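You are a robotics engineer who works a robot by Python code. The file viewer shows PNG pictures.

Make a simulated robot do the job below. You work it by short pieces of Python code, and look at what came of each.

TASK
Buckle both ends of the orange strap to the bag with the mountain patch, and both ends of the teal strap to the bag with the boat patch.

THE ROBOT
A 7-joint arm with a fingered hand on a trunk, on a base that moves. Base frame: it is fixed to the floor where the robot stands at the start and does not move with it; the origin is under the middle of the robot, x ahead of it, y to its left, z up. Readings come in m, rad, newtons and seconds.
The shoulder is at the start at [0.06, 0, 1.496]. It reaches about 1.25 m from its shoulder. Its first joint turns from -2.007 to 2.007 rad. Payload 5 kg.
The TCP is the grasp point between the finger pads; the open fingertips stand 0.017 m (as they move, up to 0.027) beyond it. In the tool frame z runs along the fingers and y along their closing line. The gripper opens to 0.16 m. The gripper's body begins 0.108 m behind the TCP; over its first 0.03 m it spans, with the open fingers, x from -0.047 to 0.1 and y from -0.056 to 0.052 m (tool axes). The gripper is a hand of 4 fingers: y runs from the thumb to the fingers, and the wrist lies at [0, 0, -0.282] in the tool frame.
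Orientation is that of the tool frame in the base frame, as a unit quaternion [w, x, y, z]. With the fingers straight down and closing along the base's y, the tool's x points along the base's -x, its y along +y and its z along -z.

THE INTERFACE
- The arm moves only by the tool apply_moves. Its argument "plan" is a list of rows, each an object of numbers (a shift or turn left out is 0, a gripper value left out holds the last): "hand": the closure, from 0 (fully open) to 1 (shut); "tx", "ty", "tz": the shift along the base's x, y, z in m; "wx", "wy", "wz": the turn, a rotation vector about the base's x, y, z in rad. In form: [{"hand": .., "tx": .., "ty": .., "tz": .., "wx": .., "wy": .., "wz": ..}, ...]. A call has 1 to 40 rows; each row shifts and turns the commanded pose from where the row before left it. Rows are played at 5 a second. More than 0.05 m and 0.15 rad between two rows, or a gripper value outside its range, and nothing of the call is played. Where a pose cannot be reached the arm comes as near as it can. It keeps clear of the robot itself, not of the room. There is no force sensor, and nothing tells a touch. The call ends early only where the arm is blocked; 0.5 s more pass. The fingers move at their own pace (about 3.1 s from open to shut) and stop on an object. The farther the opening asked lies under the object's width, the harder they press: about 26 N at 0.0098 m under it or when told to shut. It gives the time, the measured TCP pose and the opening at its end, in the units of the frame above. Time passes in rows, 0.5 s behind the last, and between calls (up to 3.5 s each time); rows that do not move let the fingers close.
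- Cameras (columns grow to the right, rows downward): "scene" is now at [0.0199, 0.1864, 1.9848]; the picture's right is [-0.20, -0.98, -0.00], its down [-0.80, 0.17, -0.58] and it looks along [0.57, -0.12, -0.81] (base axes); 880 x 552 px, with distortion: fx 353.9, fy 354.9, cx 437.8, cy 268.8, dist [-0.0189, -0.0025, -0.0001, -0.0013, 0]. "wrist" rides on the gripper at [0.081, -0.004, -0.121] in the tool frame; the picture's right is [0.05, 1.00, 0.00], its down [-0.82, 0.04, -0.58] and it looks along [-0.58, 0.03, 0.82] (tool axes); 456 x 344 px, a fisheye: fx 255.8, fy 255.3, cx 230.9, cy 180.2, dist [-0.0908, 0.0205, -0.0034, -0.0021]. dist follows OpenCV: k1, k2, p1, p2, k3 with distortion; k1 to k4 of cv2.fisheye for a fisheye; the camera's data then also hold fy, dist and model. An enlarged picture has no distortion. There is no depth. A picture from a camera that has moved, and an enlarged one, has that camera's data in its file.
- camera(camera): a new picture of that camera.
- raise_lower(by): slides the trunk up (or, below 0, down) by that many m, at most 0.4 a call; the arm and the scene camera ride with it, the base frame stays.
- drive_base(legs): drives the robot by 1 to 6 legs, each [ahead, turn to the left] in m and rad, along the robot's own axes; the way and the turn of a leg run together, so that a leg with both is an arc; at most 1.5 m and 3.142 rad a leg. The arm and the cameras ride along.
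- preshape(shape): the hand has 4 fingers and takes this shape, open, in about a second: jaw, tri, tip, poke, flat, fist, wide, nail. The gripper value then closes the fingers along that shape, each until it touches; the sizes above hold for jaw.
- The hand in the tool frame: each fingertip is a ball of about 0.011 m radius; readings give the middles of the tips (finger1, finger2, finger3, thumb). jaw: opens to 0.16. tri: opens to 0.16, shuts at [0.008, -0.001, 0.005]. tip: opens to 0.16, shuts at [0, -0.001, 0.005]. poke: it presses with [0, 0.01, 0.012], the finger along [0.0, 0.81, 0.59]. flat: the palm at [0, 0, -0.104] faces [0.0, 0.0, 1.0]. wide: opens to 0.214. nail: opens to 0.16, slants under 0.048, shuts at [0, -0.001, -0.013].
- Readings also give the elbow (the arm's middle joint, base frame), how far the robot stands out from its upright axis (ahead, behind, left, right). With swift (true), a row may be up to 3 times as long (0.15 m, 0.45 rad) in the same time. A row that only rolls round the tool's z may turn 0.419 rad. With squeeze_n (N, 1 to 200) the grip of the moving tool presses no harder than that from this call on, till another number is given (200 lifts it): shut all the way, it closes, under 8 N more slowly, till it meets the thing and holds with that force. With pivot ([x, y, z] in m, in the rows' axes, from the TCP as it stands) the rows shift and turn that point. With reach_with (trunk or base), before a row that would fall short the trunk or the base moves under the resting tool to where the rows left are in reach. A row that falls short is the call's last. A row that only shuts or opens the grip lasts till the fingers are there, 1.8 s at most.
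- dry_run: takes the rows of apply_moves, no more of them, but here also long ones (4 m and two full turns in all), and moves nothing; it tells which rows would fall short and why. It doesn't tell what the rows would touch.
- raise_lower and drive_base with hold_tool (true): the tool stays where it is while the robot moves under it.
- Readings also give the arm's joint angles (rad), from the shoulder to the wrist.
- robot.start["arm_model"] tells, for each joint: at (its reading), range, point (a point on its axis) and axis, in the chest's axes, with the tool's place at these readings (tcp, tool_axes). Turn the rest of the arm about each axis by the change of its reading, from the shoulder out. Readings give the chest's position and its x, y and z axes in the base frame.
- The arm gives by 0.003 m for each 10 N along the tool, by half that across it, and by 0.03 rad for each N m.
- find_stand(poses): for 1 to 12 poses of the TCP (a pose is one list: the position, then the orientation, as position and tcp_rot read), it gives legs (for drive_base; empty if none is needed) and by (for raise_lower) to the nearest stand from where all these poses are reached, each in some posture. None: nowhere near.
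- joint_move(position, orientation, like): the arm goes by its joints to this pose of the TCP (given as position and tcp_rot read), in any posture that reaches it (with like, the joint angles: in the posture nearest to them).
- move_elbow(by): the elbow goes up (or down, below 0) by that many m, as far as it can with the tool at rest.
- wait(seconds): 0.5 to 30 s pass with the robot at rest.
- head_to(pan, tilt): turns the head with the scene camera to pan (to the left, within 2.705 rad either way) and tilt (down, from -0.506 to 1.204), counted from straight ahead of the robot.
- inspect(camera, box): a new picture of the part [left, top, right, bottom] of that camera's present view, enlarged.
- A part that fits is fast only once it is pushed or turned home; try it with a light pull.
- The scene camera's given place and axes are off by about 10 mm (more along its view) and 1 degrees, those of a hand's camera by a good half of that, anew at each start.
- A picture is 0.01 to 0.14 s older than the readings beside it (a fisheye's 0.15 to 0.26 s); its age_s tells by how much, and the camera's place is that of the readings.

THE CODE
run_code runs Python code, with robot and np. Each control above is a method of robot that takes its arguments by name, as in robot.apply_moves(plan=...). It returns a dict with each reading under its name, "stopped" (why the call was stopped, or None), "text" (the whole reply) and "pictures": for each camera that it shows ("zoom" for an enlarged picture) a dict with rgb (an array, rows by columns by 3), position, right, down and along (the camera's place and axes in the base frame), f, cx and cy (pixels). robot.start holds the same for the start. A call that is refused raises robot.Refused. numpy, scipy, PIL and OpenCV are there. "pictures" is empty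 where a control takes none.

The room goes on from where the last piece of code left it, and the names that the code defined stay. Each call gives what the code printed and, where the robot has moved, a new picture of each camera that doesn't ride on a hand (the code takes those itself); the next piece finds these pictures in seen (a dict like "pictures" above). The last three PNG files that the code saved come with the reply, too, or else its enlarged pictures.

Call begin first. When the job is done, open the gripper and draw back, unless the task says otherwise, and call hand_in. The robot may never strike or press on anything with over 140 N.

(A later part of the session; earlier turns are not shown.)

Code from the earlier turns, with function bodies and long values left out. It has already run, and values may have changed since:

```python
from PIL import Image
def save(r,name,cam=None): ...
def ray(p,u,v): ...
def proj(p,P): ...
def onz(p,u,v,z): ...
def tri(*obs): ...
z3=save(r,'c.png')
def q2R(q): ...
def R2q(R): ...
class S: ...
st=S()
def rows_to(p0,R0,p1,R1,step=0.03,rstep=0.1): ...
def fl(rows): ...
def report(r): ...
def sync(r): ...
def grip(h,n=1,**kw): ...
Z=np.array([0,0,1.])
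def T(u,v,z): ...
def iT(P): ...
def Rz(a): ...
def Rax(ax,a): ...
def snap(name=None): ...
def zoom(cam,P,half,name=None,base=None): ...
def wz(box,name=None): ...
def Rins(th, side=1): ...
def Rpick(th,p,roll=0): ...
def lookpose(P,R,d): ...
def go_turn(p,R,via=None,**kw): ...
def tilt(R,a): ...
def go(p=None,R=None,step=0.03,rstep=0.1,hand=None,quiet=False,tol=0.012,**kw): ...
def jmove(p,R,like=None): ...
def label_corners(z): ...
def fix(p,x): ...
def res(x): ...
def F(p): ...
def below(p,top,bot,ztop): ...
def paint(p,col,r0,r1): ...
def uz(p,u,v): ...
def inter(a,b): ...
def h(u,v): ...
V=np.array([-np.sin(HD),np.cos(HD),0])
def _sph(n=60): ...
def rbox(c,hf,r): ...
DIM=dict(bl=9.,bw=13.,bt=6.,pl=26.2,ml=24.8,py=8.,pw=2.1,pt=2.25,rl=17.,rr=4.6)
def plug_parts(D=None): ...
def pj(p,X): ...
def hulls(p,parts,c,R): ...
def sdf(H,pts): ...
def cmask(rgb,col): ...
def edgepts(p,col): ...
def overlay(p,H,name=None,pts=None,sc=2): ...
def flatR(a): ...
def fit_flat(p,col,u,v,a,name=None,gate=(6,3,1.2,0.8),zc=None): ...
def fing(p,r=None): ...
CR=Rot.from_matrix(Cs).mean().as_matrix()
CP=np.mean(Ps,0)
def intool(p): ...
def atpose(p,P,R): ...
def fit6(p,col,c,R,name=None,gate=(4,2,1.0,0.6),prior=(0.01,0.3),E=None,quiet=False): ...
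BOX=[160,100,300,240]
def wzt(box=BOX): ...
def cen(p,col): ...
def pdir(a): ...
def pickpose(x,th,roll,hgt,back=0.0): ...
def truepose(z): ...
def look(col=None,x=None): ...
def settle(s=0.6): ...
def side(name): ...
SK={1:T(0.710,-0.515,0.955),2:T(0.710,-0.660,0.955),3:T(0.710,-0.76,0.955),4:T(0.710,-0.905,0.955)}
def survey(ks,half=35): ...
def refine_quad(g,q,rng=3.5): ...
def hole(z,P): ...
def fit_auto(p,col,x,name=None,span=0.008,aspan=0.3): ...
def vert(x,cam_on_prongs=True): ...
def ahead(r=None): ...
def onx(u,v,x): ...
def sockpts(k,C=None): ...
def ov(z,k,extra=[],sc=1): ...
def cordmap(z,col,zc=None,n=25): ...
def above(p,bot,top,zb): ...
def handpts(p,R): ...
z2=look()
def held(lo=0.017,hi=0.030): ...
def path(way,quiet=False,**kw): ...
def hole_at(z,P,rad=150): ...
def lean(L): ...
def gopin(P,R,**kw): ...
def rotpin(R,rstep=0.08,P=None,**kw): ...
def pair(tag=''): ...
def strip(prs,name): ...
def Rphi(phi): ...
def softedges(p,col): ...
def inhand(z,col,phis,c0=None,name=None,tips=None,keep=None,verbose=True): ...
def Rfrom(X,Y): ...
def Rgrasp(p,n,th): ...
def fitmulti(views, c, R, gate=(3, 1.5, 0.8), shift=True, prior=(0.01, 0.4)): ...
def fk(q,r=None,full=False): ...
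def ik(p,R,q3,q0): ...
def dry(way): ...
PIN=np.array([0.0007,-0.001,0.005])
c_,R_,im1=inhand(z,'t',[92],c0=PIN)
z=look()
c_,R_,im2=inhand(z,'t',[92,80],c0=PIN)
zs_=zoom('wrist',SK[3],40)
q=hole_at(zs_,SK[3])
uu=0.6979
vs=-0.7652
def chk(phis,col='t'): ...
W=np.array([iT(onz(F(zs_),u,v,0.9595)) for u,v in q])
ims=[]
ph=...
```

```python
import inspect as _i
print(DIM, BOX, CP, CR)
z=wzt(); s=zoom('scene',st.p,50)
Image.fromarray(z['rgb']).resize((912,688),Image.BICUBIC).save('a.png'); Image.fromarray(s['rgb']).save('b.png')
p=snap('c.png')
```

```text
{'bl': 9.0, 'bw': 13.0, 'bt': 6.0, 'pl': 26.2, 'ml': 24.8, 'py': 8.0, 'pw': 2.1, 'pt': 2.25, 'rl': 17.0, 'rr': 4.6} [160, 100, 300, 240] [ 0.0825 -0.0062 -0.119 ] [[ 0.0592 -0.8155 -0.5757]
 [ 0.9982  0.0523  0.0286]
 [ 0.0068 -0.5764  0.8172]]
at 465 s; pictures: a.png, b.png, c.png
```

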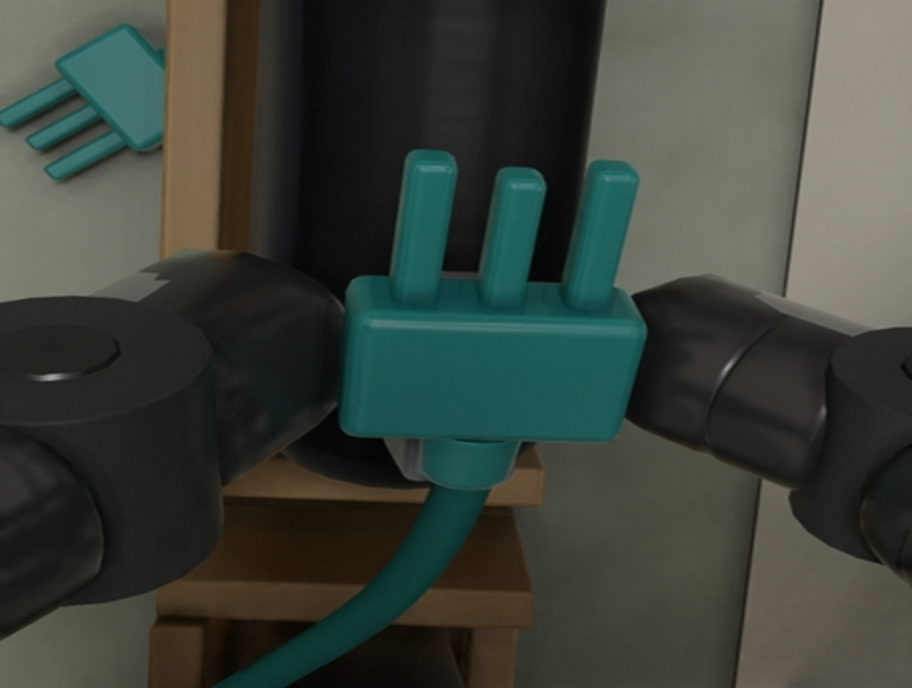

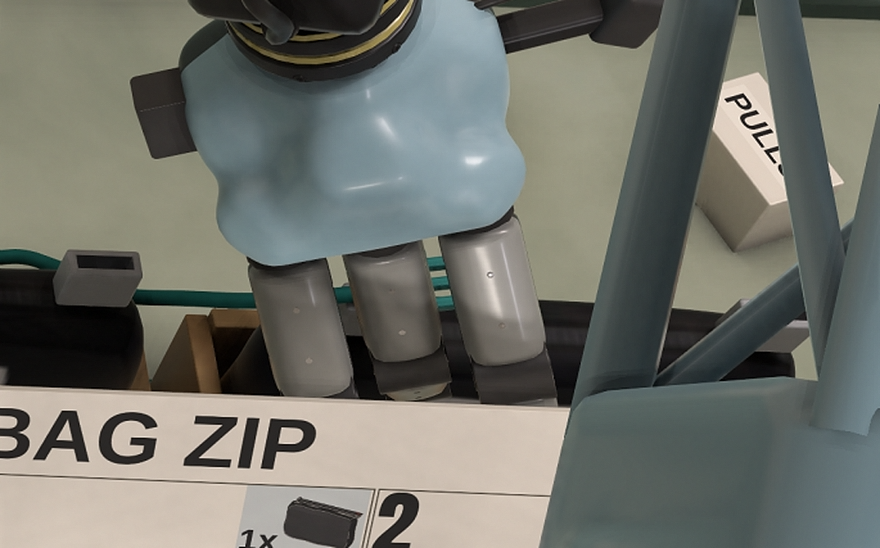

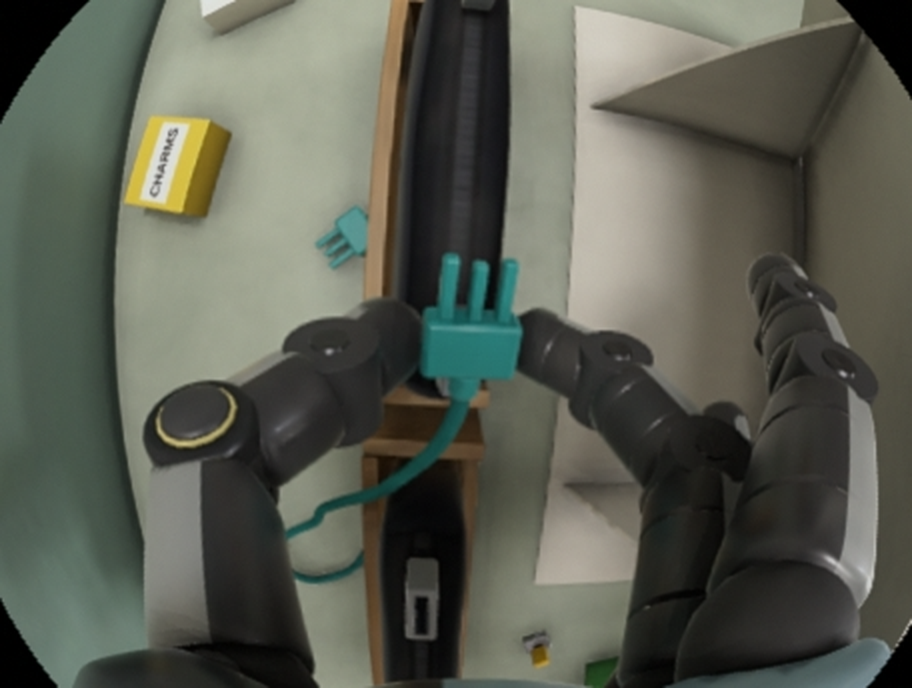

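```python
go(st.p+0.002*Z,hand=1.0,squeeze_n=200)
grip(1.0,4); settle(0.6)
go(st.p+0.03*Z,step=0.015); settle(0.5)
ims=[]
c_,R_,ph=chk([70,80,90,100])
Image.fromarray(np.hstack([ims[0]])).resize((912,688),Image.BICUBIC).save('a.png')
print(st.last['gripper_width'],st.last['fingertips'])
```

```text
t 466.1 pos [ 0.8465 -0.5909  0.9658] err mm [-1.2 -0.6  1.6] rot err [0.003 0.004 0.002] w 0.0239 q [ 0.33  0.97  0.12  1.99  1.71 -0.53  1.15] 
grip 1.0 w 0.024 tips [[0.0306, 0.0946, 0.0038], [-0.0004, 0.0212, 0.0052], [-0.0301, 0.0943, 0.0046], [0.0, -0.0217, 0.0025]] None
t 468.6 pos [ 0.848  -0.5908  0.993 ] err mm [ 0.3 -0.5 -1.2] rot err [0.003 0.001 0.003] w 0.024 q [ 0.35  0.91  0.15  2.01  1.76 -0.55  1.09] 
  pinch by cam [ 0.6972 -0.7652  0.9897] cmd [ 0.6979 -0.7652  0.99  ] rot [0.005 0.003 0.   ]
score 286/900 centre mm [1.3 0.2 2.9] phi 88.3 pinch in plug mm [-0.6 -0.8  2.2] Y axis [-0.054  0.989  0.138]
0.024 [[0.0306, 0.0946, 0.0038], [-0.0004, 0.0212, 0.0052], [-0.0301, 0.0943, 0.0046], [0.0, -0.0217, 0.0025]]
at 469 s; pictures: scene, a.png
```

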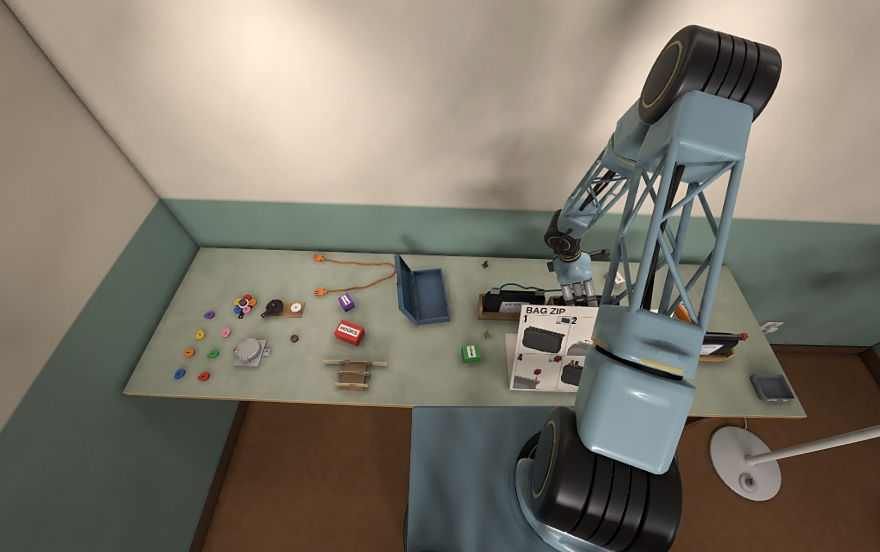

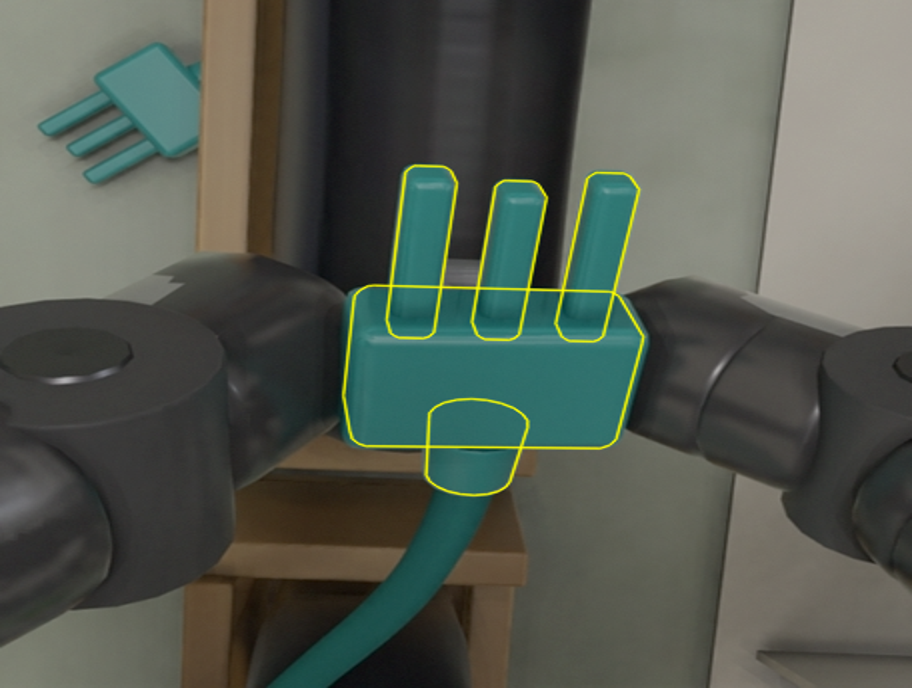

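```python
P4=T(0.705,-0.885,1.02)
Rv=Rpick(np.radians(80),-V)
dry([(P4-Rv@PIN,Rv),(P4-Rins(np.radians(35))@PIN,Rins(np.radians(35))),(T(0.68,-0.9025,0.96),Rins(np.radians(40)))])
gopin(T(0.71,-0.80,1.02),Rv,step=0.02); settle(0.5)
p=snap('c.png'); held()
```

```text
5 every row is in reach
fingertips at the last pose, as now bent (base frame): [[0.903, -0.82, 0.938], [0.864, -0.753, 0.956], [0.858, -0.83, 0.975], [0.855, -0.71, 0.958]]
t 470.3 pos [ 0.8673 -0.6226  1.0252] err mm [-0.1  0.1  0.4] rot err [-0.001  0.001 -0.   ] w 0.0239 q [ 0.7   0.88  0.39  1.94  2.09 -0.52  0.55]
at 471 s; pictures: scene, c.png
```

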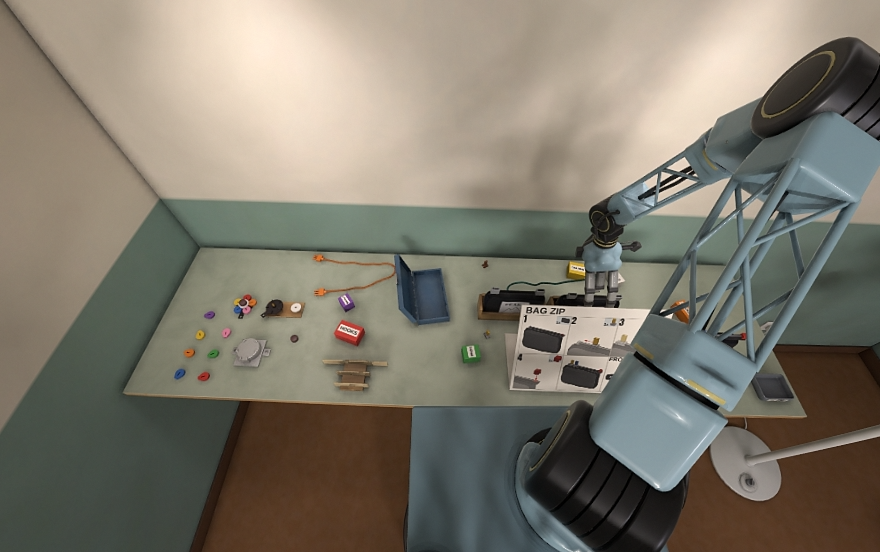

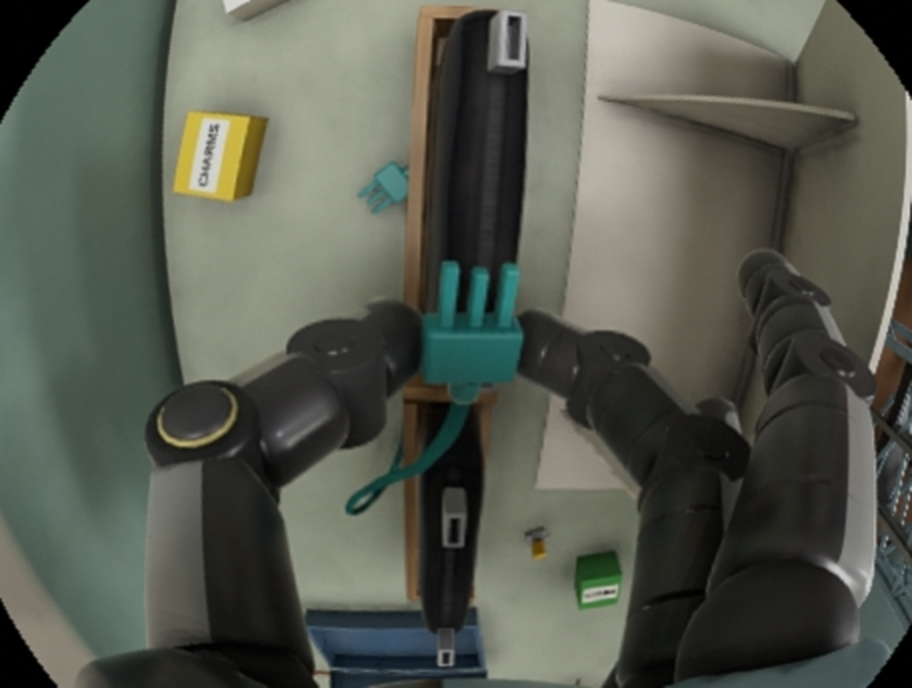

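```python
gopin(T(0.725,-0.875,1.02),Rv,step=0.02); settle(0.5); held()
z4=zoom('wrist',T(0.696,-0.9025,0.955),30)
q4=hole_at(z4,T(0.696,-0.9025,0.955)); 
if q4 is not None:
    for zz in (0.950,0.955,0.960): 
        W=np.array([iT(onz(F(z4),u,v,zz)) for u,v in q4]); print(zz,W.mean(0),np.linalg.norm(W-np.roll(W,1,0),axis=1))
R1=Rz(np.radians(45))@Rpick(np.radians(100),-V)
rotpin(R1,rstep=0.1); held()
rotpin(Rins(np.radians(35)),rstep=0.1,P=T(0.705,-0.895,1.02)); settle(0.5); held()
ims=[]
c_,R_,ph=chk([60,70,80,90])
Image.fromarray(np.hstack([ims[0],z4['rgb']])).save('a.png')
p=snap('c.png'); s=zoom('scene',st.p,70,'b.png')
```

```text
t 472.2 pos [ 0.8992 -0.6922  1.0234] err mm [ 0.7  0.4 -1.4] rot err [ 0.004 -0.     0.   ] w 0.0239 q [ 0.82  0.94  0.43  1.82  2.13 -0.59  0.37] 
0.95 [ 0.6958 -0.9032  0.95  ] [0.0209 0.0055 0.0211 0.0054]
0.955 [ 0.6966 -0.904   0.955 ] [0.0204 0.0054 0.0206 0.0053]
0.96 [ 0.6975 -0.9047  0.96  ] [0.0199 0.0052 0.02   0.0052]
t 474.9 pos [ 0.8996 -0.6955  1.0246] err mm [ 0.1 -0.7 -0.4] rot err [-0.003 -0.001  0.   ] w 0.0234 q [ 1.1   1.16  0.8   1.61  2.26 -0.97 -0.72] 
t 477.2 pos [ 0.8874 -0.7202  1.0257] err mm [ 0.2 -1.9  1.2] rot err [-0.002 -0.002 -0.001] w 0.0147 q [ 0.92  1.33  0.79  1.26  2.18 -1.56 -1.49] 
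Traceback (most recent call last):
  File "code85", line 9, in <module>
    rotpin(Rins(np.radians(35)),rstep=0.1,P=T(0.705,-0.895,1.02)); settle(0.5); held()
                                                                                ~~~~^^
  File "code61", line 4, in held
    if not lo<w_<hi: raise RuntimeError('grip lost? width %s'%w_)
                     ^^^^^^^^^^^^^^^^^^^^^^^^^^^^^^^^^^^^^^^^^^^^
RuntimeError: grip lost? width 0.0
at 478 s; pictures: scene, 661_zoom.png
```

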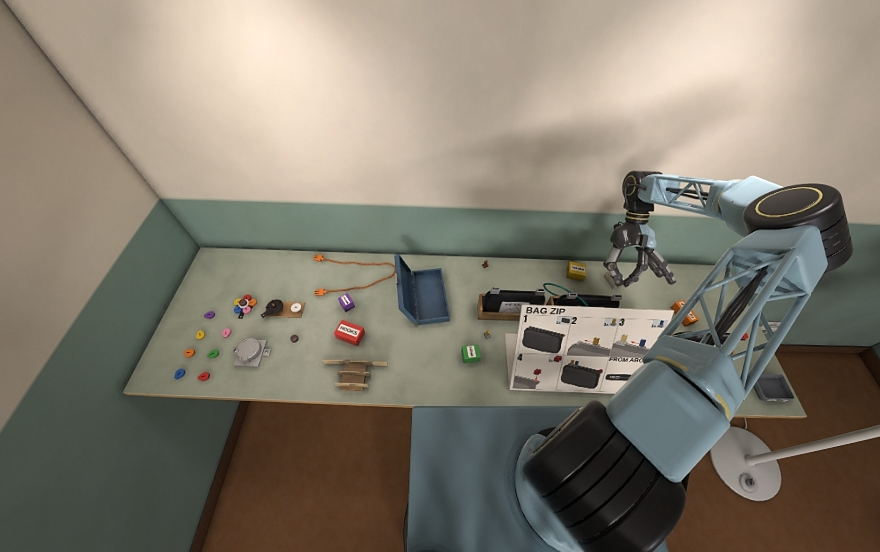

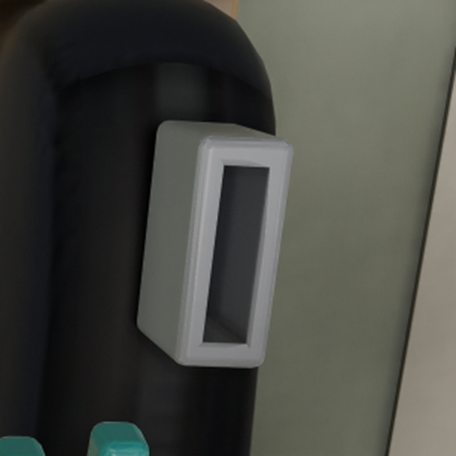

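```python
grip(0.6,1,squeeze_n=10)
s=zoom('scene',T(0.72,-0.78,0.9),70,'b.png')
rotpin(Rpick(np.radians(90),-V),rstep=0.12,P=T(0.76,-0.80,1.06)); settle(0.5)
p=snap('c.png')
```

```text
grip 0.6 w 0.0638 tips [[0.03, 0.1247, -0.0152], [0.0007, 0.0441, 0.0068], [-0.0301, 0.1242, -0.0149], [-0.0003, -0.0451, 0.0036]] None
t 482.3 pos [ 0.9147 -0.6142  1.0641] err mm [-1.7 -1.6 -0.9] rot err [ 0.002 -0.001 -0.004] w 0.064 q [ 0.88  0.94  0.61  1.78  2.34 -0.69  0.22]
at 483 s; pictures: scene, b.png, c.png
```

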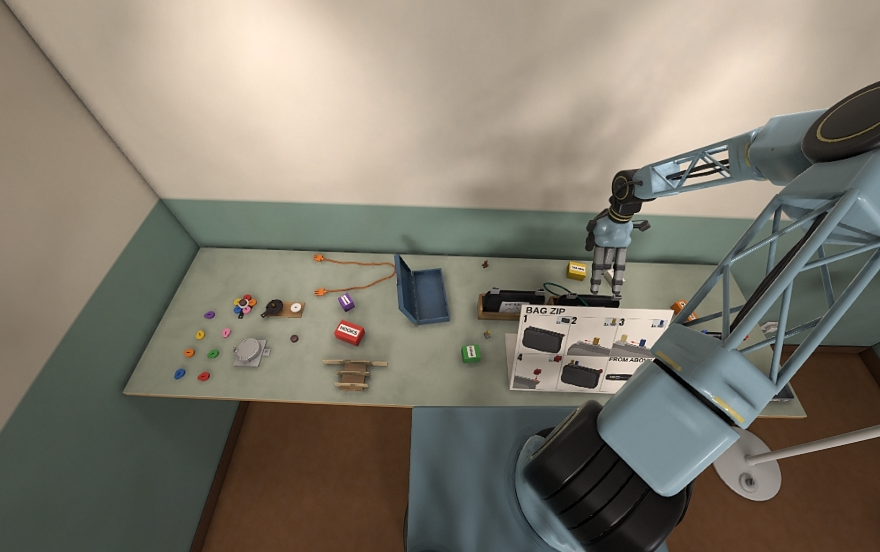

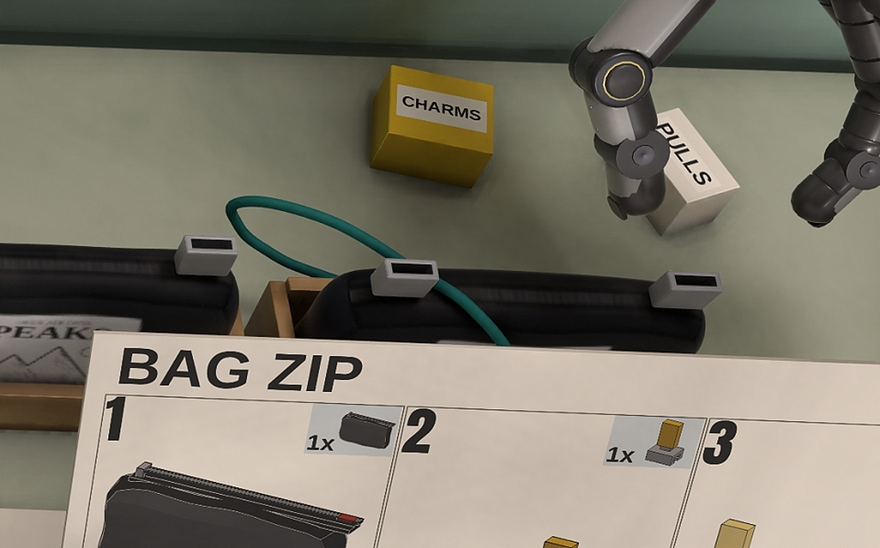

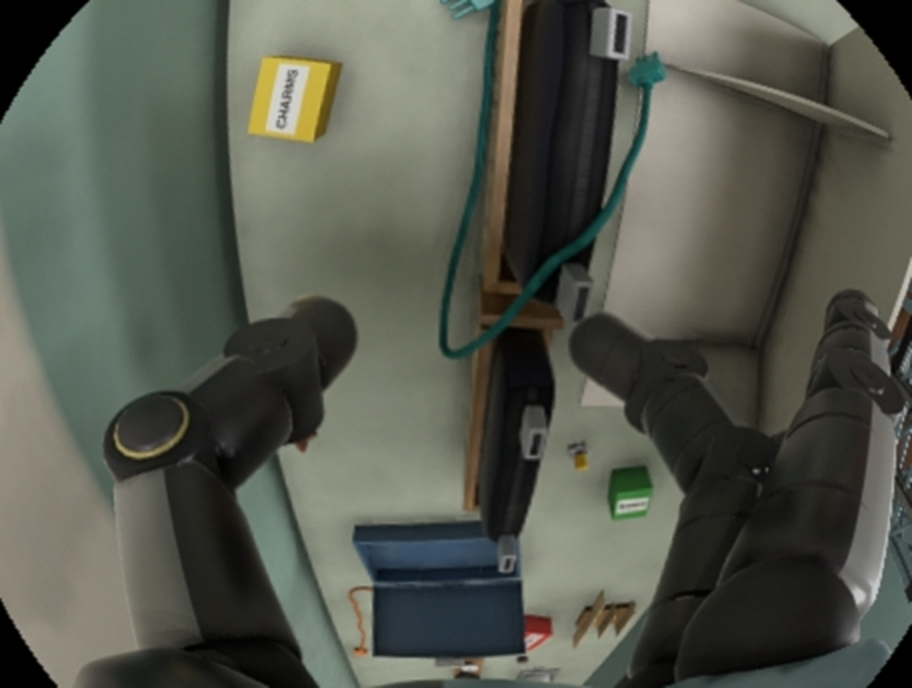

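```python
views=[]
Rv=Rpick(np.radians(90),-V)
gopin(T(0.745,-0.86,1.10),Rv); settle(0.6)
pa=snap('c.png'); za=zoom('wrist',T(0.64,-0.92,0.82),45); zb=zoom('wrist',T(0.77,-0.97,0.81),45)
gopin(T(0.72,-0.96,1.10),Rv); settle(0.6)
pb=snap('b.png'); za2=zoom('wrist',T(0.64,-0.92,0.82),45); zb2=zoom('wrist',T(0.77,-0.97,0.81),45)
Image.fromarray(np.vstack([np.hstack([za['rgb'],zb['rgb']]),np.hstack([za2['rgb'],zb2['rgb']])])).save('a.png')
```

```text
t 483.9 pos [ 0.9159 -0.6757  1.1046] err mm [ 1.  -1.3 -0.4] rot err [ 0.003 -0.002  0.003] w 0.064 q [ 1.    0.9   0.66  1.75  2.38 -0.76  0.09] 
t 485.7 pos [ 0.9111 -0.7764  1.1065] err mm [-1.5  1.   1.5] rot err [ 0.003 -0.002  0.002] w 0.064 q [ 1.12  0.94  0.66  1.65  2.39 -0.81 -0.09]
at 486 s; pictures: scene, c.png, b.png, a.png
```

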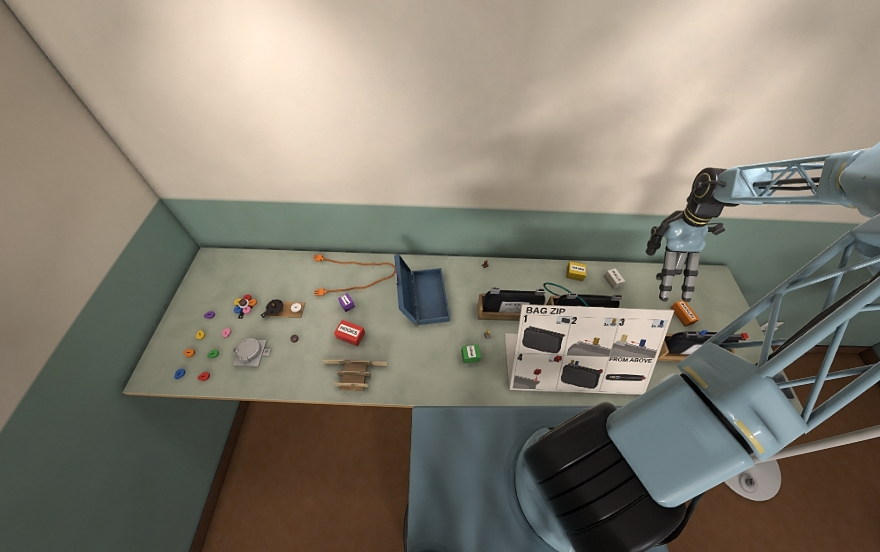

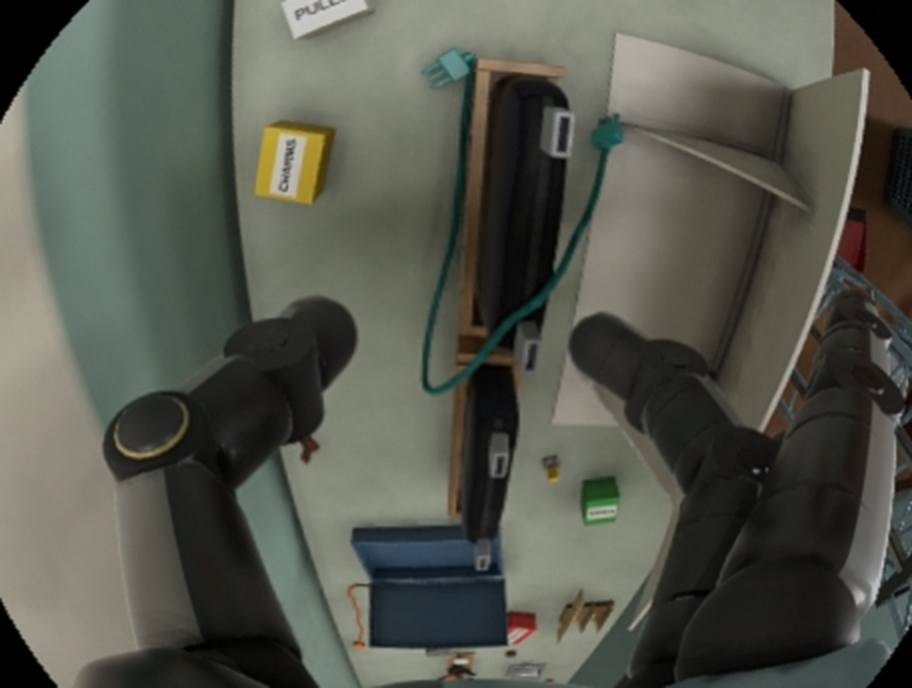

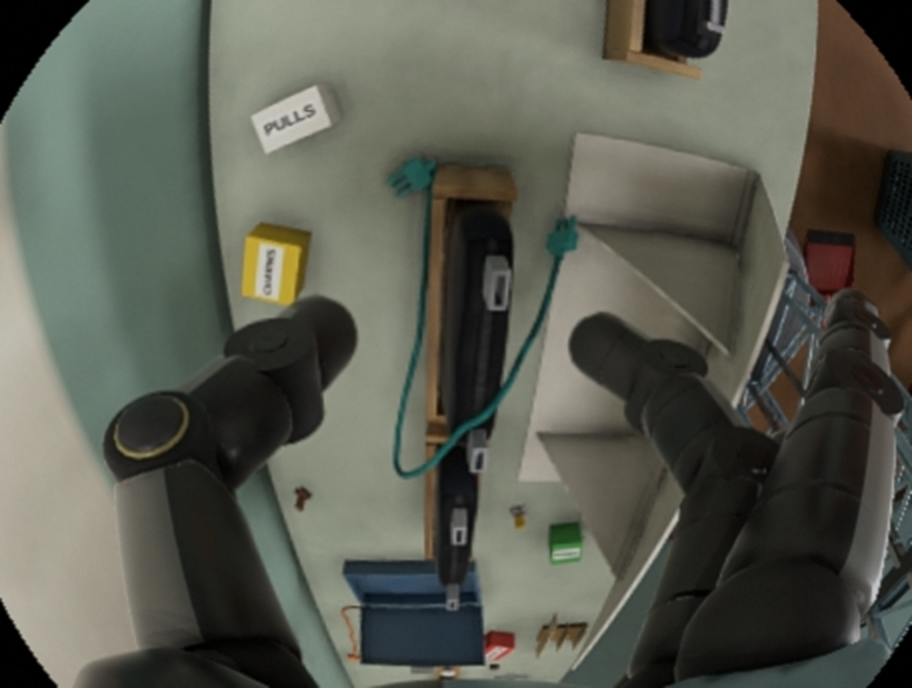

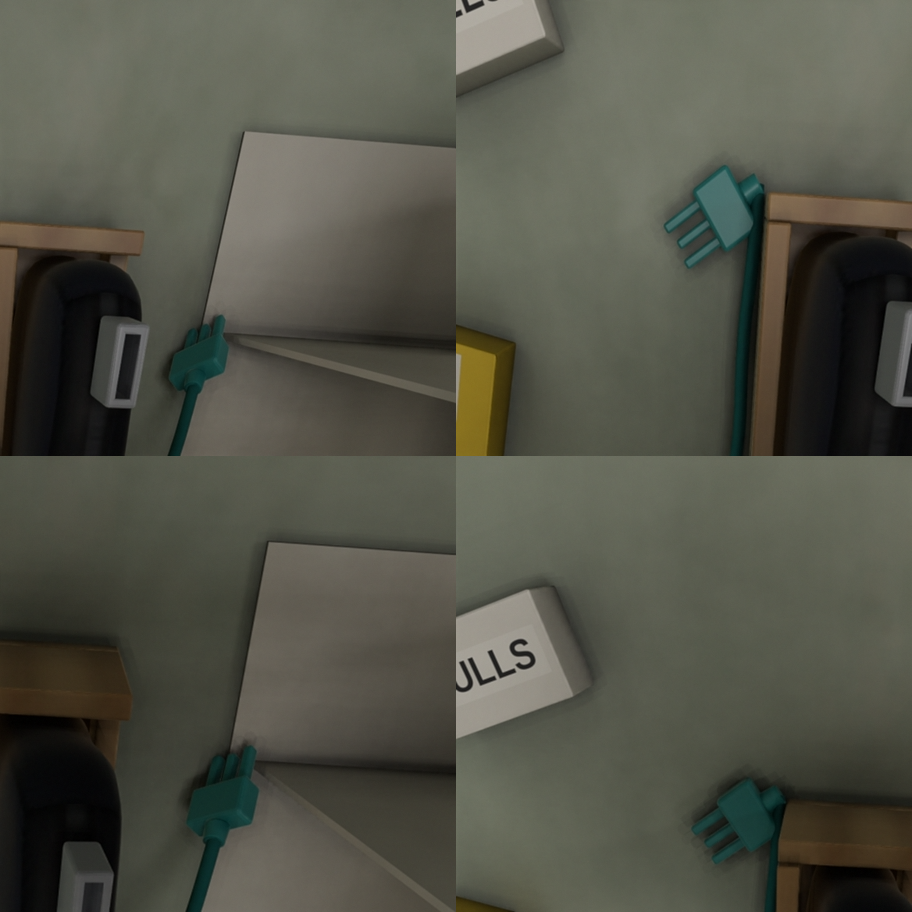

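```python
gopin(T(0.76,-0.80,1.08),Rins(np.radians(5)),rstep=0.14); settle(0.6)
pc=snap('c.png'); zc=zoom('wrist',T(0.73,-0.76,0.92),75,'a.png')
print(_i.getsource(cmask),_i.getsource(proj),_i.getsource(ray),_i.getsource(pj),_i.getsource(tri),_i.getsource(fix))
s=zoom('scene',T(0.72,-0.78,0.9),70,'b.png')
```

```text
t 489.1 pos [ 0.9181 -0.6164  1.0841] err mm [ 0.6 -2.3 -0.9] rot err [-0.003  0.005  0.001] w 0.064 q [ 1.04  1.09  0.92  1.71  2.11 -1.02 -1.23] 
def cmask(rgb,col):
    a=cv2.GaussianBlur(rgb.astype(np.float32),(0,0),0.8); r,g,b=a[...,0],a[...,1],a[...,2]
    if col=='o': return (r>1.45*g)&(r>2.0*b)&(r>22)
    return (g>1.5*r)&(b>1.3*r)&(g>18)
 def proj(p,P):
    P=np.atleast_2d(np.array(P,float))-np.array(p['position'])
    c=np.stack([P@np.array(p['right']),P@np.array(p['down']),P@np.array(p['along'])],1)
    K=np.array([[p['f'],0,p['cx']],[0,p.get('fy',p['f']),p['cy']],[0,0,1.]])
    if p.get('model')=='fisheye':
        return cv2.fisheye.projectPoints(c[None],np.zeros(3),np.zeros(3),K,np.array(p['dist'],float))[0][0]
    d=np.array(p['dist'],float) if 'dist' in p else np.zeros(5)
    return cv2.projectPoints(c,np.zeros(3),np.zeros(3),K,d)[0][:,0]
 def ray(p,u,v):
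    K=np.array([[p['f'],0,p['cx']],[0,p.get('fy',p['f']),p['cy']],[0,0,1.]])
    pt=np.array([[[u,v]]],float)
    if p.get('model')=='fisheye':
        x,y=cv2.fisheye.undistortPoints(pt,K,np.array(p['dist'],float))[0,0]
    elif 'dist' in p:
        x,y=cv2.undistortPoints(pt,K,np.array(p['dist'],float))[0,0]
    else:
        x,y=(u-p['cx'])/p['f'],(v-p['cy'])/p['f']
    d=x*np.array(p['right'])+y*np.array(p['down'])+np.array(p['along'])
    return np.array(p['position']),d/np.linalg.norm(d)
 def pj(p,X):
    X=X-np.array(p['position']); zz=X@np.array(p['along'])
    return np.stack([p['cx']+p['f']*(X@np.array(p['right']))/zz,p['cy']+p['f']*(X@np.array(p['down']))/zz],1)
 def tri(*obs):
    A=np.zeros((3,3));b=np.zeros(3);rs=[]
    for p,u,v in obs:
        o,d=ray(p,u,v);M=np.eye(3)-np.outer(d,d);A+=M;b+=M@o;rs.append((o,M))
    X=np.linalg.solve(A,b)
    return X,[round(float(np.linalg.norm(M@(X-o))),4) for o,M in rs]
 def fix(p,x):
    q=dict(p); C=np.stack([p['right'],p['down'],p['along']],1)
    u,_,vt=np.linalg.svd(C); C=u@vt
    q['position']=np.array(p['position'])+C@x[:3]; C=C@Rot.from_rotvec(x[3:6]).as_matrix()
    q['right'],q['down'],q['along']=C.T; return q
at 490 s; pictures: scene, c.png, a.png, b.png
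```

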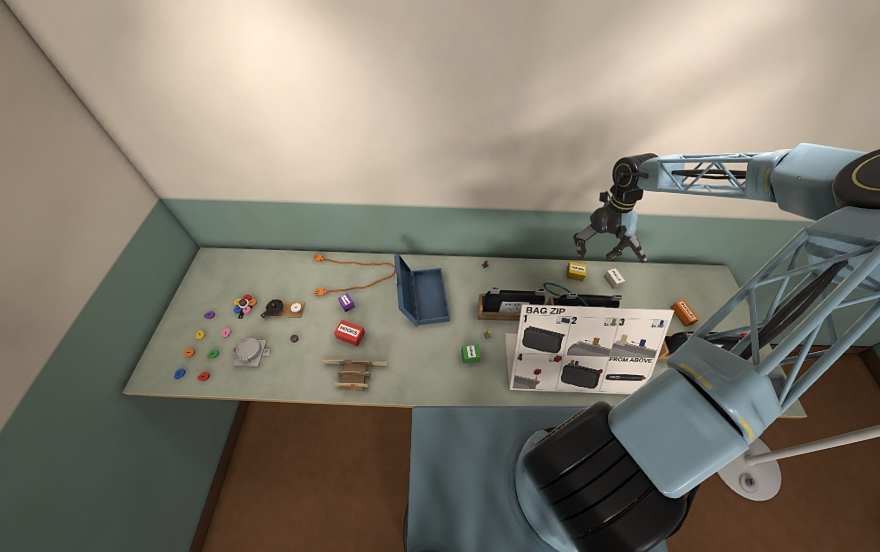

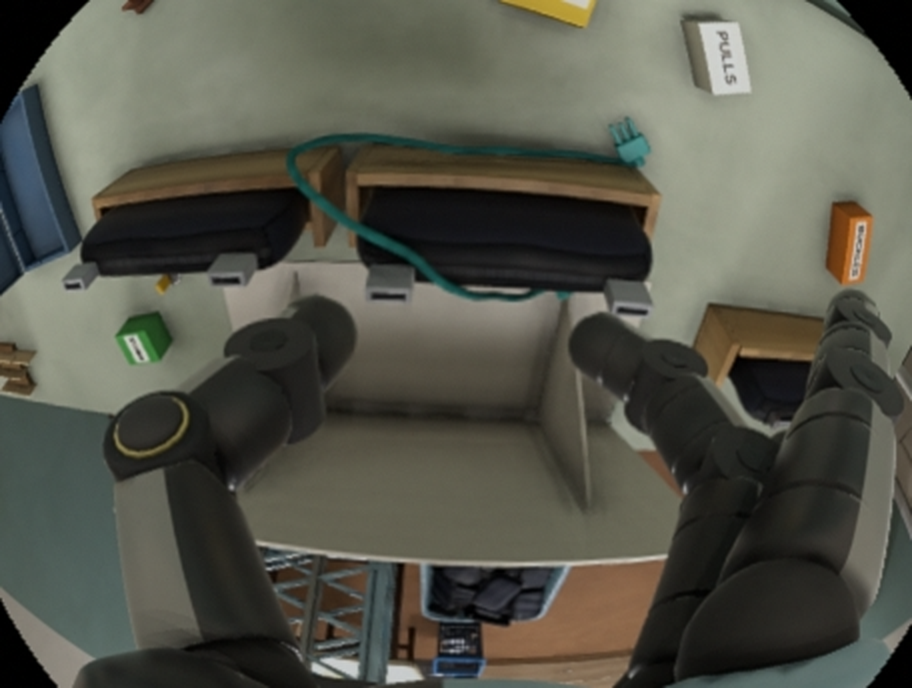

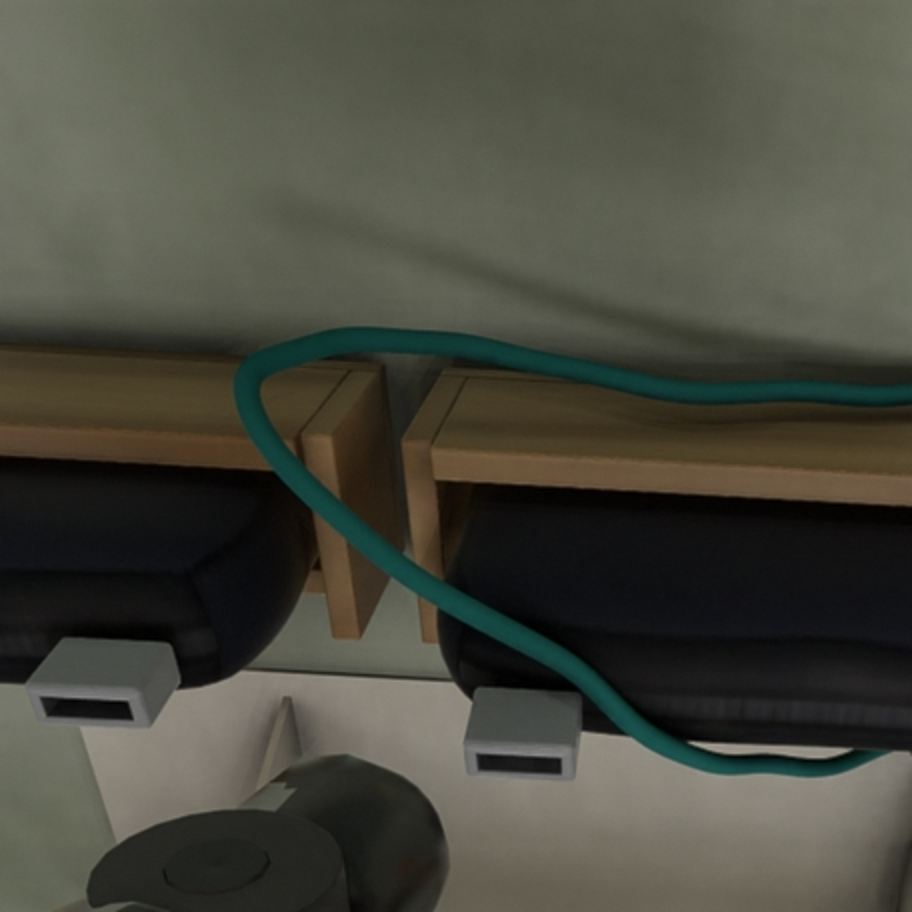

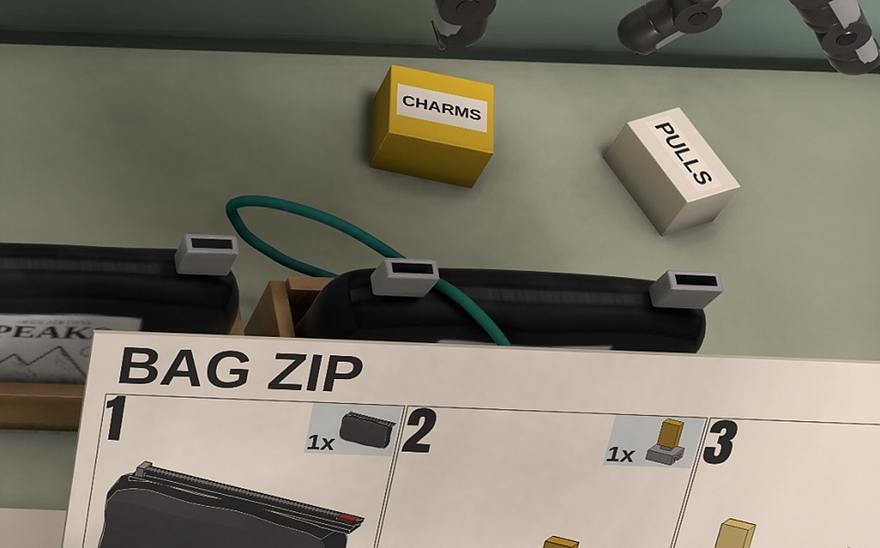

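```python
from scipy import ndimage as ndi
def ridge(p,col):
    m=cmask(p['rgb'],col).astype(np.uint8); d=ndi.distance_transform_edt(m)
    ds=ndi.gaussian_filter(d,0.8); 
    r=(m>0)&(((ds>=np.roll(ds,1,0))&(ds>=np.roll(ds,-1,0)))|((ds>=np.roll(ds,1,1))&(ds>=np.roll(ds,-1,1))))
    return r,ndi.distance_transform_edt(~r)
def cord3d(ref,others,col,zr=(0.80,1.0),stepn=6,cap=4):
    r,_=ridge(ref,col); ys,xs=np.nonzero(r); D=[(F(o) if o.get('cam','wrist')=='wrist' else o,ridge(o,col)[1]) for o in others]
    keep=[]
    for x,y in zip(xs,ys):
        if all(np.hypot(x-a,y-b)>stepn for a,b in keep): keep.append((x,y))
    out=[]
    for x,y in keep:
        o,d=ray(F(ref),x,y); t=np.arange(0.08,0.55,0.001); X=o+t[:,None]*d; X=X[(X[:,2]>zr[0])&(X[:,2]<zr[1])]
        if len(X)==0: continue
        e=np.zeros(len(X))
        for q,dd in D:
            uv=proj(q,X); e+=np.minimum(ndi.map_coordinates(dd,[uv[:,1],uv[:,0]],order=1,cval=cap),cap)
        k=e.argmin(); out.append((x,y,*iT(X[k]),e[k]))
    return np.array(out)
C3=cord3d(pc,[pa,pb],'t',stepn=7)
np.set_printoptions(suppress=True,linewidth=150)
print(np.round(C3[np.argsort(C3[:,1])],3))
```

```text
[[315.     63.      0.777  -0.93    0.809   4.052]
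 [173.     67.      0.765  -0.718   0.858   0.69 ]
 [181.     67.      0.763  -0.729   0.852   0.249]
 [165.     68.      0.766  -0.709   0.866   1.308]
 [192.     68.      0.76   -0.743   0.846   1.18 ]
 [201.     69.      0.757  -0.755   0.84    0.827]
 [157.     71.      0.768  -0.704   0.889   1.488]
 [208.     71.      0.757  -0.766   0.85    0.474]
 [315.     71.      0.765  -0.929   0.817   1.107]
 [215.     72.      0.755  -0.776   0.847   0.446]
 [308.     72.      0.757  -0.923   0.801   6.218]
 [229.     73.      0.75   -0.796   0.834   0.829]
 [245.     73.      0.75   -0.819   0.829   0.677]
 [322.     73.      0.767  -0.936   0.832   1.079]
 [149.     74.      0.768  -0.696   0.899   1.466]
 [222.     74.      0.753  -0.786   0.851   0.719]
 [260.     74.      0.752  -0.841   0.833   3.404]
 [236.     75.      0.749  -0.806   0.84    0.837]
 [252.     75.      0.748  -0.83    0.829   1.089]
 [267.     75.      0.749  -0.852   0.826   4.036]
 [275.     75.      0.748  -0.866   0.817   0.454]
 [282.     76.      0.748  -0.877   0.818   0.725]
 [289.     77.      0.747  -0.889   0.815   0.772]
 [  0.     78.      0.812  -0.352   0.877   0.459]
 [296.     78.      0.75   -0.898   0.823   3.162]
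 [303.     79.      0.747  -0.913   0.814   4.033]
 [315.     79.      0.747  -0.937   0.802   1.748]
 [145.     80.      0.764  -0.695   0.912   2.24 ]
 [  0.     86.      0.796  -0.357   0.885   2.804]
 [147.     87.      0.757  -0.7     0.92    0.083]
 [151.     93.      0.749  -0.705   0.921   0.514]
 [  0.     94.      0.779  -0.35    0.885   6.269]
 [157.     98.      0.747  -0.715   0.931   0.6  ]
 [  4.    100.      0.762  -0.356   0.881   3.092]
 [163.    103.      0.741  -0.723   0.934   0.512]
 [  6.    107.      0.746  -0.359   0.882   4.526]
 [169.    108.      0.734  -0.729   0.932   0.136]
 [179.    111.      0.713  -0.733   0.895   1.843]
 [  9.    114.      0.729  -0.364   0.882   3.631]
 [184.    117.      0.731  -0.75    0.95    0.475]
 [191.    120.      0.728  -0.758   0.951   1.121]
 [ 11.    121.      0.714  -0.367   0.884   4.707]
 [198.    124.      0.723  -0.765   0.949   1.03 ]
 [ 15.    127.      0.704  -0.388   0.893   4.057]
 [205.    127.      0.708  -0.771   0.928   0.565]
 [210.    132.      0.722  -0.78    0.964   0.253]
 [  8.    134.      0.748  -0.508   1.      8.   ]
 [216.    137.      0.725  -0.787   0.98    0.388]
 [222.    141.      0.697  -0.792   0.941   0.257]
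 [229.    144.      0.688  -0.801   0.933   0.471]
 [268.    144.      0.644  -0.863   0.856   0.994]
 [281.    145.      0.624  -0.893   0.824   0.697]
 [236.    147.      0.683  -0.809   0.931   0.328]
 [244.    147.      0.674  -0.821   0.917   0.944]
 [251.    148.      0.669  -0.831   0.91    0.879]
 [259.    148.      0.657  -0.845   0.89    1.117]
 [215.    304.      0.345  -0.79    1.      8.   ]]
at 490 s; pictures: none, as the robot has not moved
```

```python
Rc=Rins(np.radians(22))
Pc=T(0.752,-0.699,0.907)
handpts(Pc-Rc@PIN,Rc)
grip(0.72,1,squeeze_n=15)
gopin(Pc-0.07*Rc[:,2],Rc,step=0.03); settle(0.5)
p1=snap('c.png'); z1=zoom('wrist',Pc,60)
print(np.round(cord3d(z1,[pa,pb],'t',stepn=30),3))
Image.fromarray(overlay(z1,[],pts=pj(F(z1),np.array([Pc,Pc-0.013*Rc[:,2]])))).save('a.png')
```

```text
thumbK [ 0.7723 -0.638   0.9592]
  thumbD [ 0.76   -0.66    0.9286]
  thumbT [ 0.7517 -0.671   0.9082]
  fingT [ 0.751  -0.727   0.9063]
  idle1 [ 0.7867 -0.825   0.9146]
  idle3 [ 0.731 -0.825  0.937]
  idle3g [ 0.7235 -0.795   0.9185]
  cam [ 0.8835 -0.7     0.9941]
  palmT [ 0.7982 -0.644   1.0232]
  wrist [ 0.8589 -0.7     1.1734]
grip 0.72 w 0.044 tips [[0.0296, 0.1202, -0.0108], [0.0, 0.0324, 0.0061], [-0.0301, 0.1242, -0.0149], [0.0005, -0.035, 0.0037]] None
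t 492.6 pos [ 0.9148 -0.5128  0.9749] err mm [ 0.4 -1.6 -1.9] rot err [-0.     0.001 -0.002] w 0.0443 q [ 0.75  1.33  0.83  1.44  2.18 -1.25 -1.18] 
[[391.     88.      0.762  -0.736   0.851   0.525]
 [454.     96.      0.759  -0.754   0.848   0.719]
 [420.    101.      0.762  -0.744   0.855   0.909]
 [361.    103.      0.763  -0.728   0.86    1.089]
 [328.    110.      0.765  -0.719   0.865   1.515]
 [298.    118.      0.768  -0.711   0.874   1.494]
 [273.    135.      0.767  -0.705   0.879   0.499]
 [251.    157.      0.768  -0.699   0.89    1.385]
 [230.    180.      0.767  -0.695   0.897   1.441]
 [209.    208.      0.765  -0.69    0.904   3.433]
 [223.    235.      0.763  -0.694   0.91    1.806]
 [234.    263.      0.759  -0.697   0.915   0.56 ]
 [249.    290.      0.757  -0.7     0.921   0.23 ]
 [267.    315.      0.752  -0.705   0.923   0.195]
 [287.    338.      0.746  -0.71    0.925   0.726]
 [309.    359.      0.746  -0.715   0.931   0.774]
 [332.    379.      0.744  -0.721   0.935   0.74 ]
 [377.    391.      0.728  -0.734   0.926   1.997]
 [366.    419.      0.743  -0.728   0.945   2.198]]
at 493 s; pictures: scene, c.png, a.png
```

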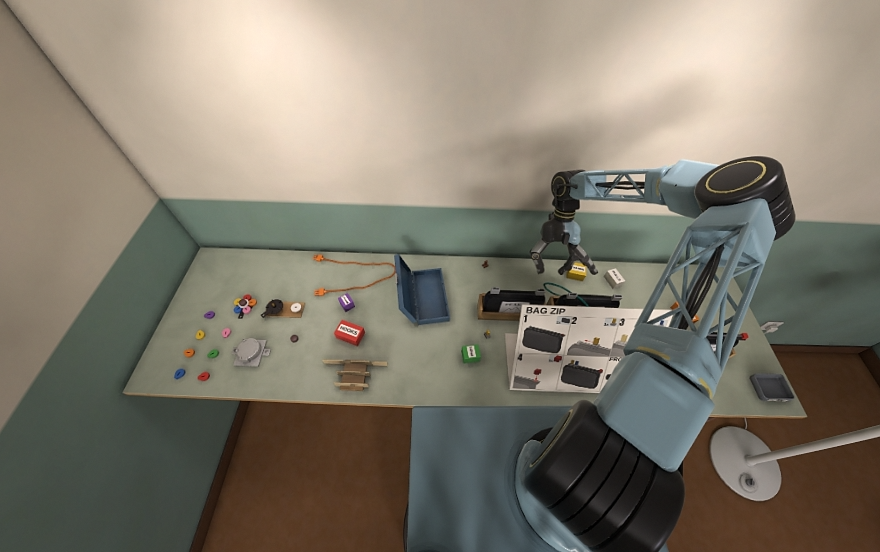

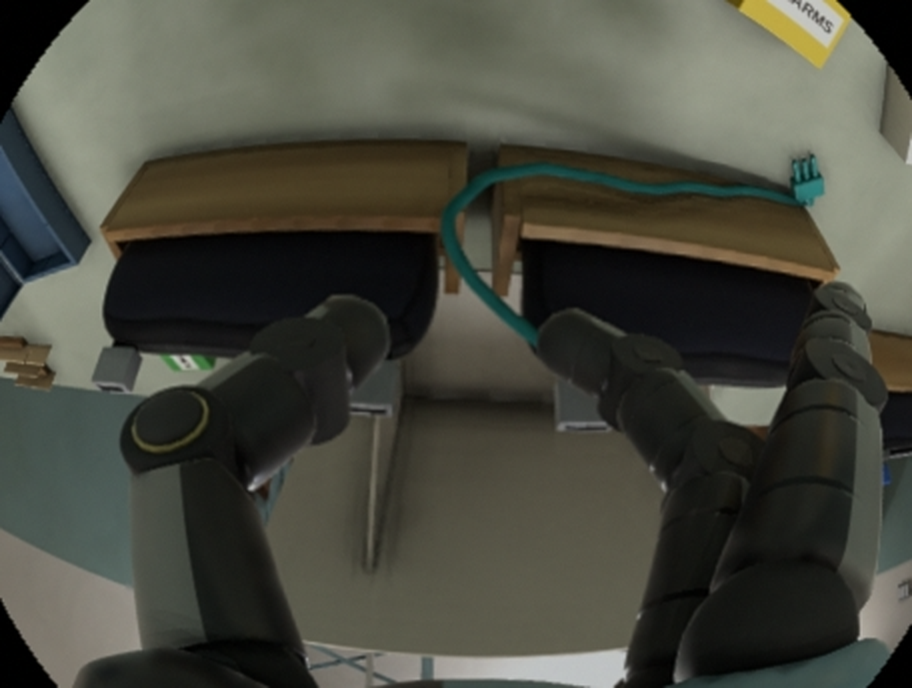

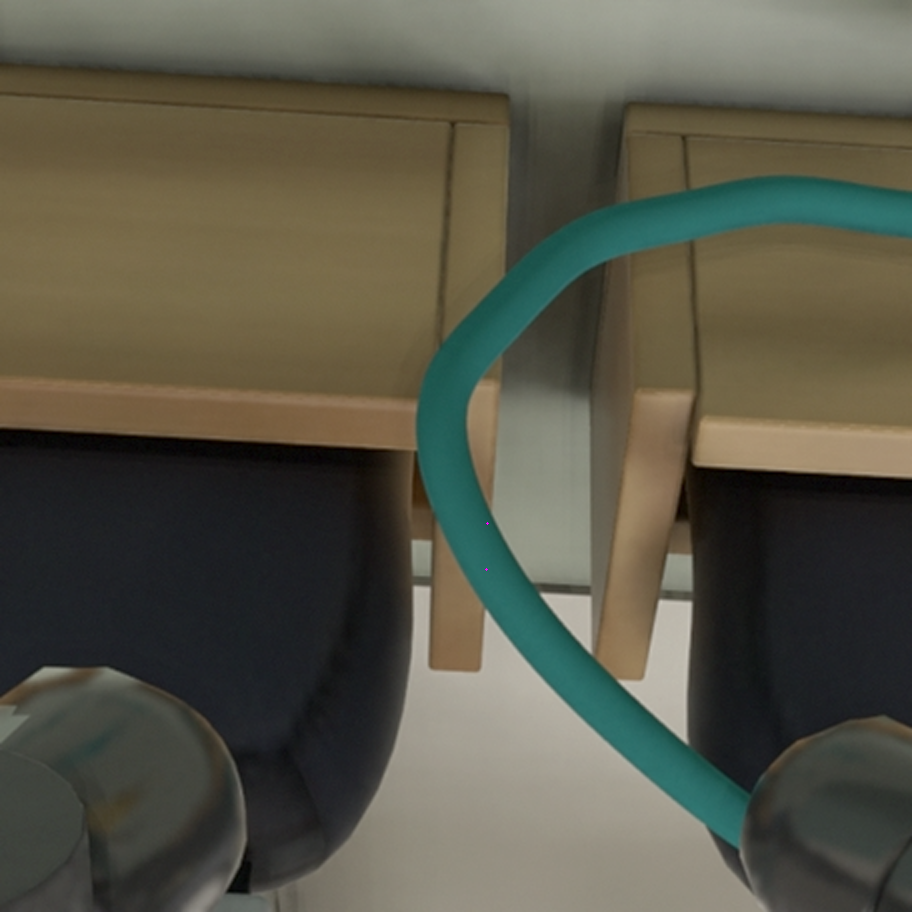

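```python
Rc=Rz(np.radians(13))@Rins(np.radians(22))
Pc=T(0.754,-0.698,0.906)
handpts(Pc-Rc@PIN,Rc)
gopin(Pc-0.06*Rc[:,2],Rc,step=0.03)
gopin(Pc,Rc,step=0.015); settle(0.4)
z1=wzt([130,80,330,280])
grip(1.0,3,squeeze_n=15); settle(0.8)
z2=wzt([130,80,330,280])
gopin(Pc+T(0.005,0,0.04),Rc,step=0.015); settle(0.4)
z3=wzt([130,80,330,280])
print(st.last['gripper_width'],st.last['fingertips'])
Image.fromarray(np.hstack([z1['rgb'],z2['rgb'],z3['rgb']])).save('a.png'); s=zoom('scene',T(0.72,-0.78,0.93),70,'b.png')
```

```text
thumbK [ 0.7601 -0.634   0.9582]
  thumbD [ 0.753  -0.6582  0.9276]
  thumbT [ 0.7474 -0.6708  0.9072]
  fingT [ 0.7593 -0.7255  0.9053]
  idle1 [ 0.8161 -0.813   0.9136]
  idle3 [ 0.7619 -0.8255  0.936 ]
  idle3g [ 0.7479 -0.7979  0.9175]
  cam [ 0.8824 -0.6694  0.9931]
  palmT [ 0.7866 -0.634   1.0222]
  wrist [ 0.8583 -0.6749  1.1724]
t 494.2 pos [ 0.9091 -0.5063  0.9657] err mm [-1.9 -0.8 -0.8] rot err [ 0.003  0.001 -0.001] w 0.0443 q [ 0.72  1.33  0.83  1.47  2.1  -1.26 -1.32] 
t 495.5 pos [ 0.8908 -0.5152  0.9112] err mm [0.1 0.  0.3] rot err [ 0.002  0.    -0.003] w 0.0443 q [ 0.73  1.39  0.78  1.48  2.05 -1.19 -1.3 ] 
Traceback (most recent call last):
  File "code91", line 5, in <module>
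    gopin(Pc,Rc,step=0.015); settle(0.4)
                             ~~~~~~^^^^^
  File "code32", line 4, in settle
    r=robot.wait(seconds=s); st.last=r; return r
Refused: 0.4 is not a number from 0.5 to 30
at 495 s; pictures: scene
```

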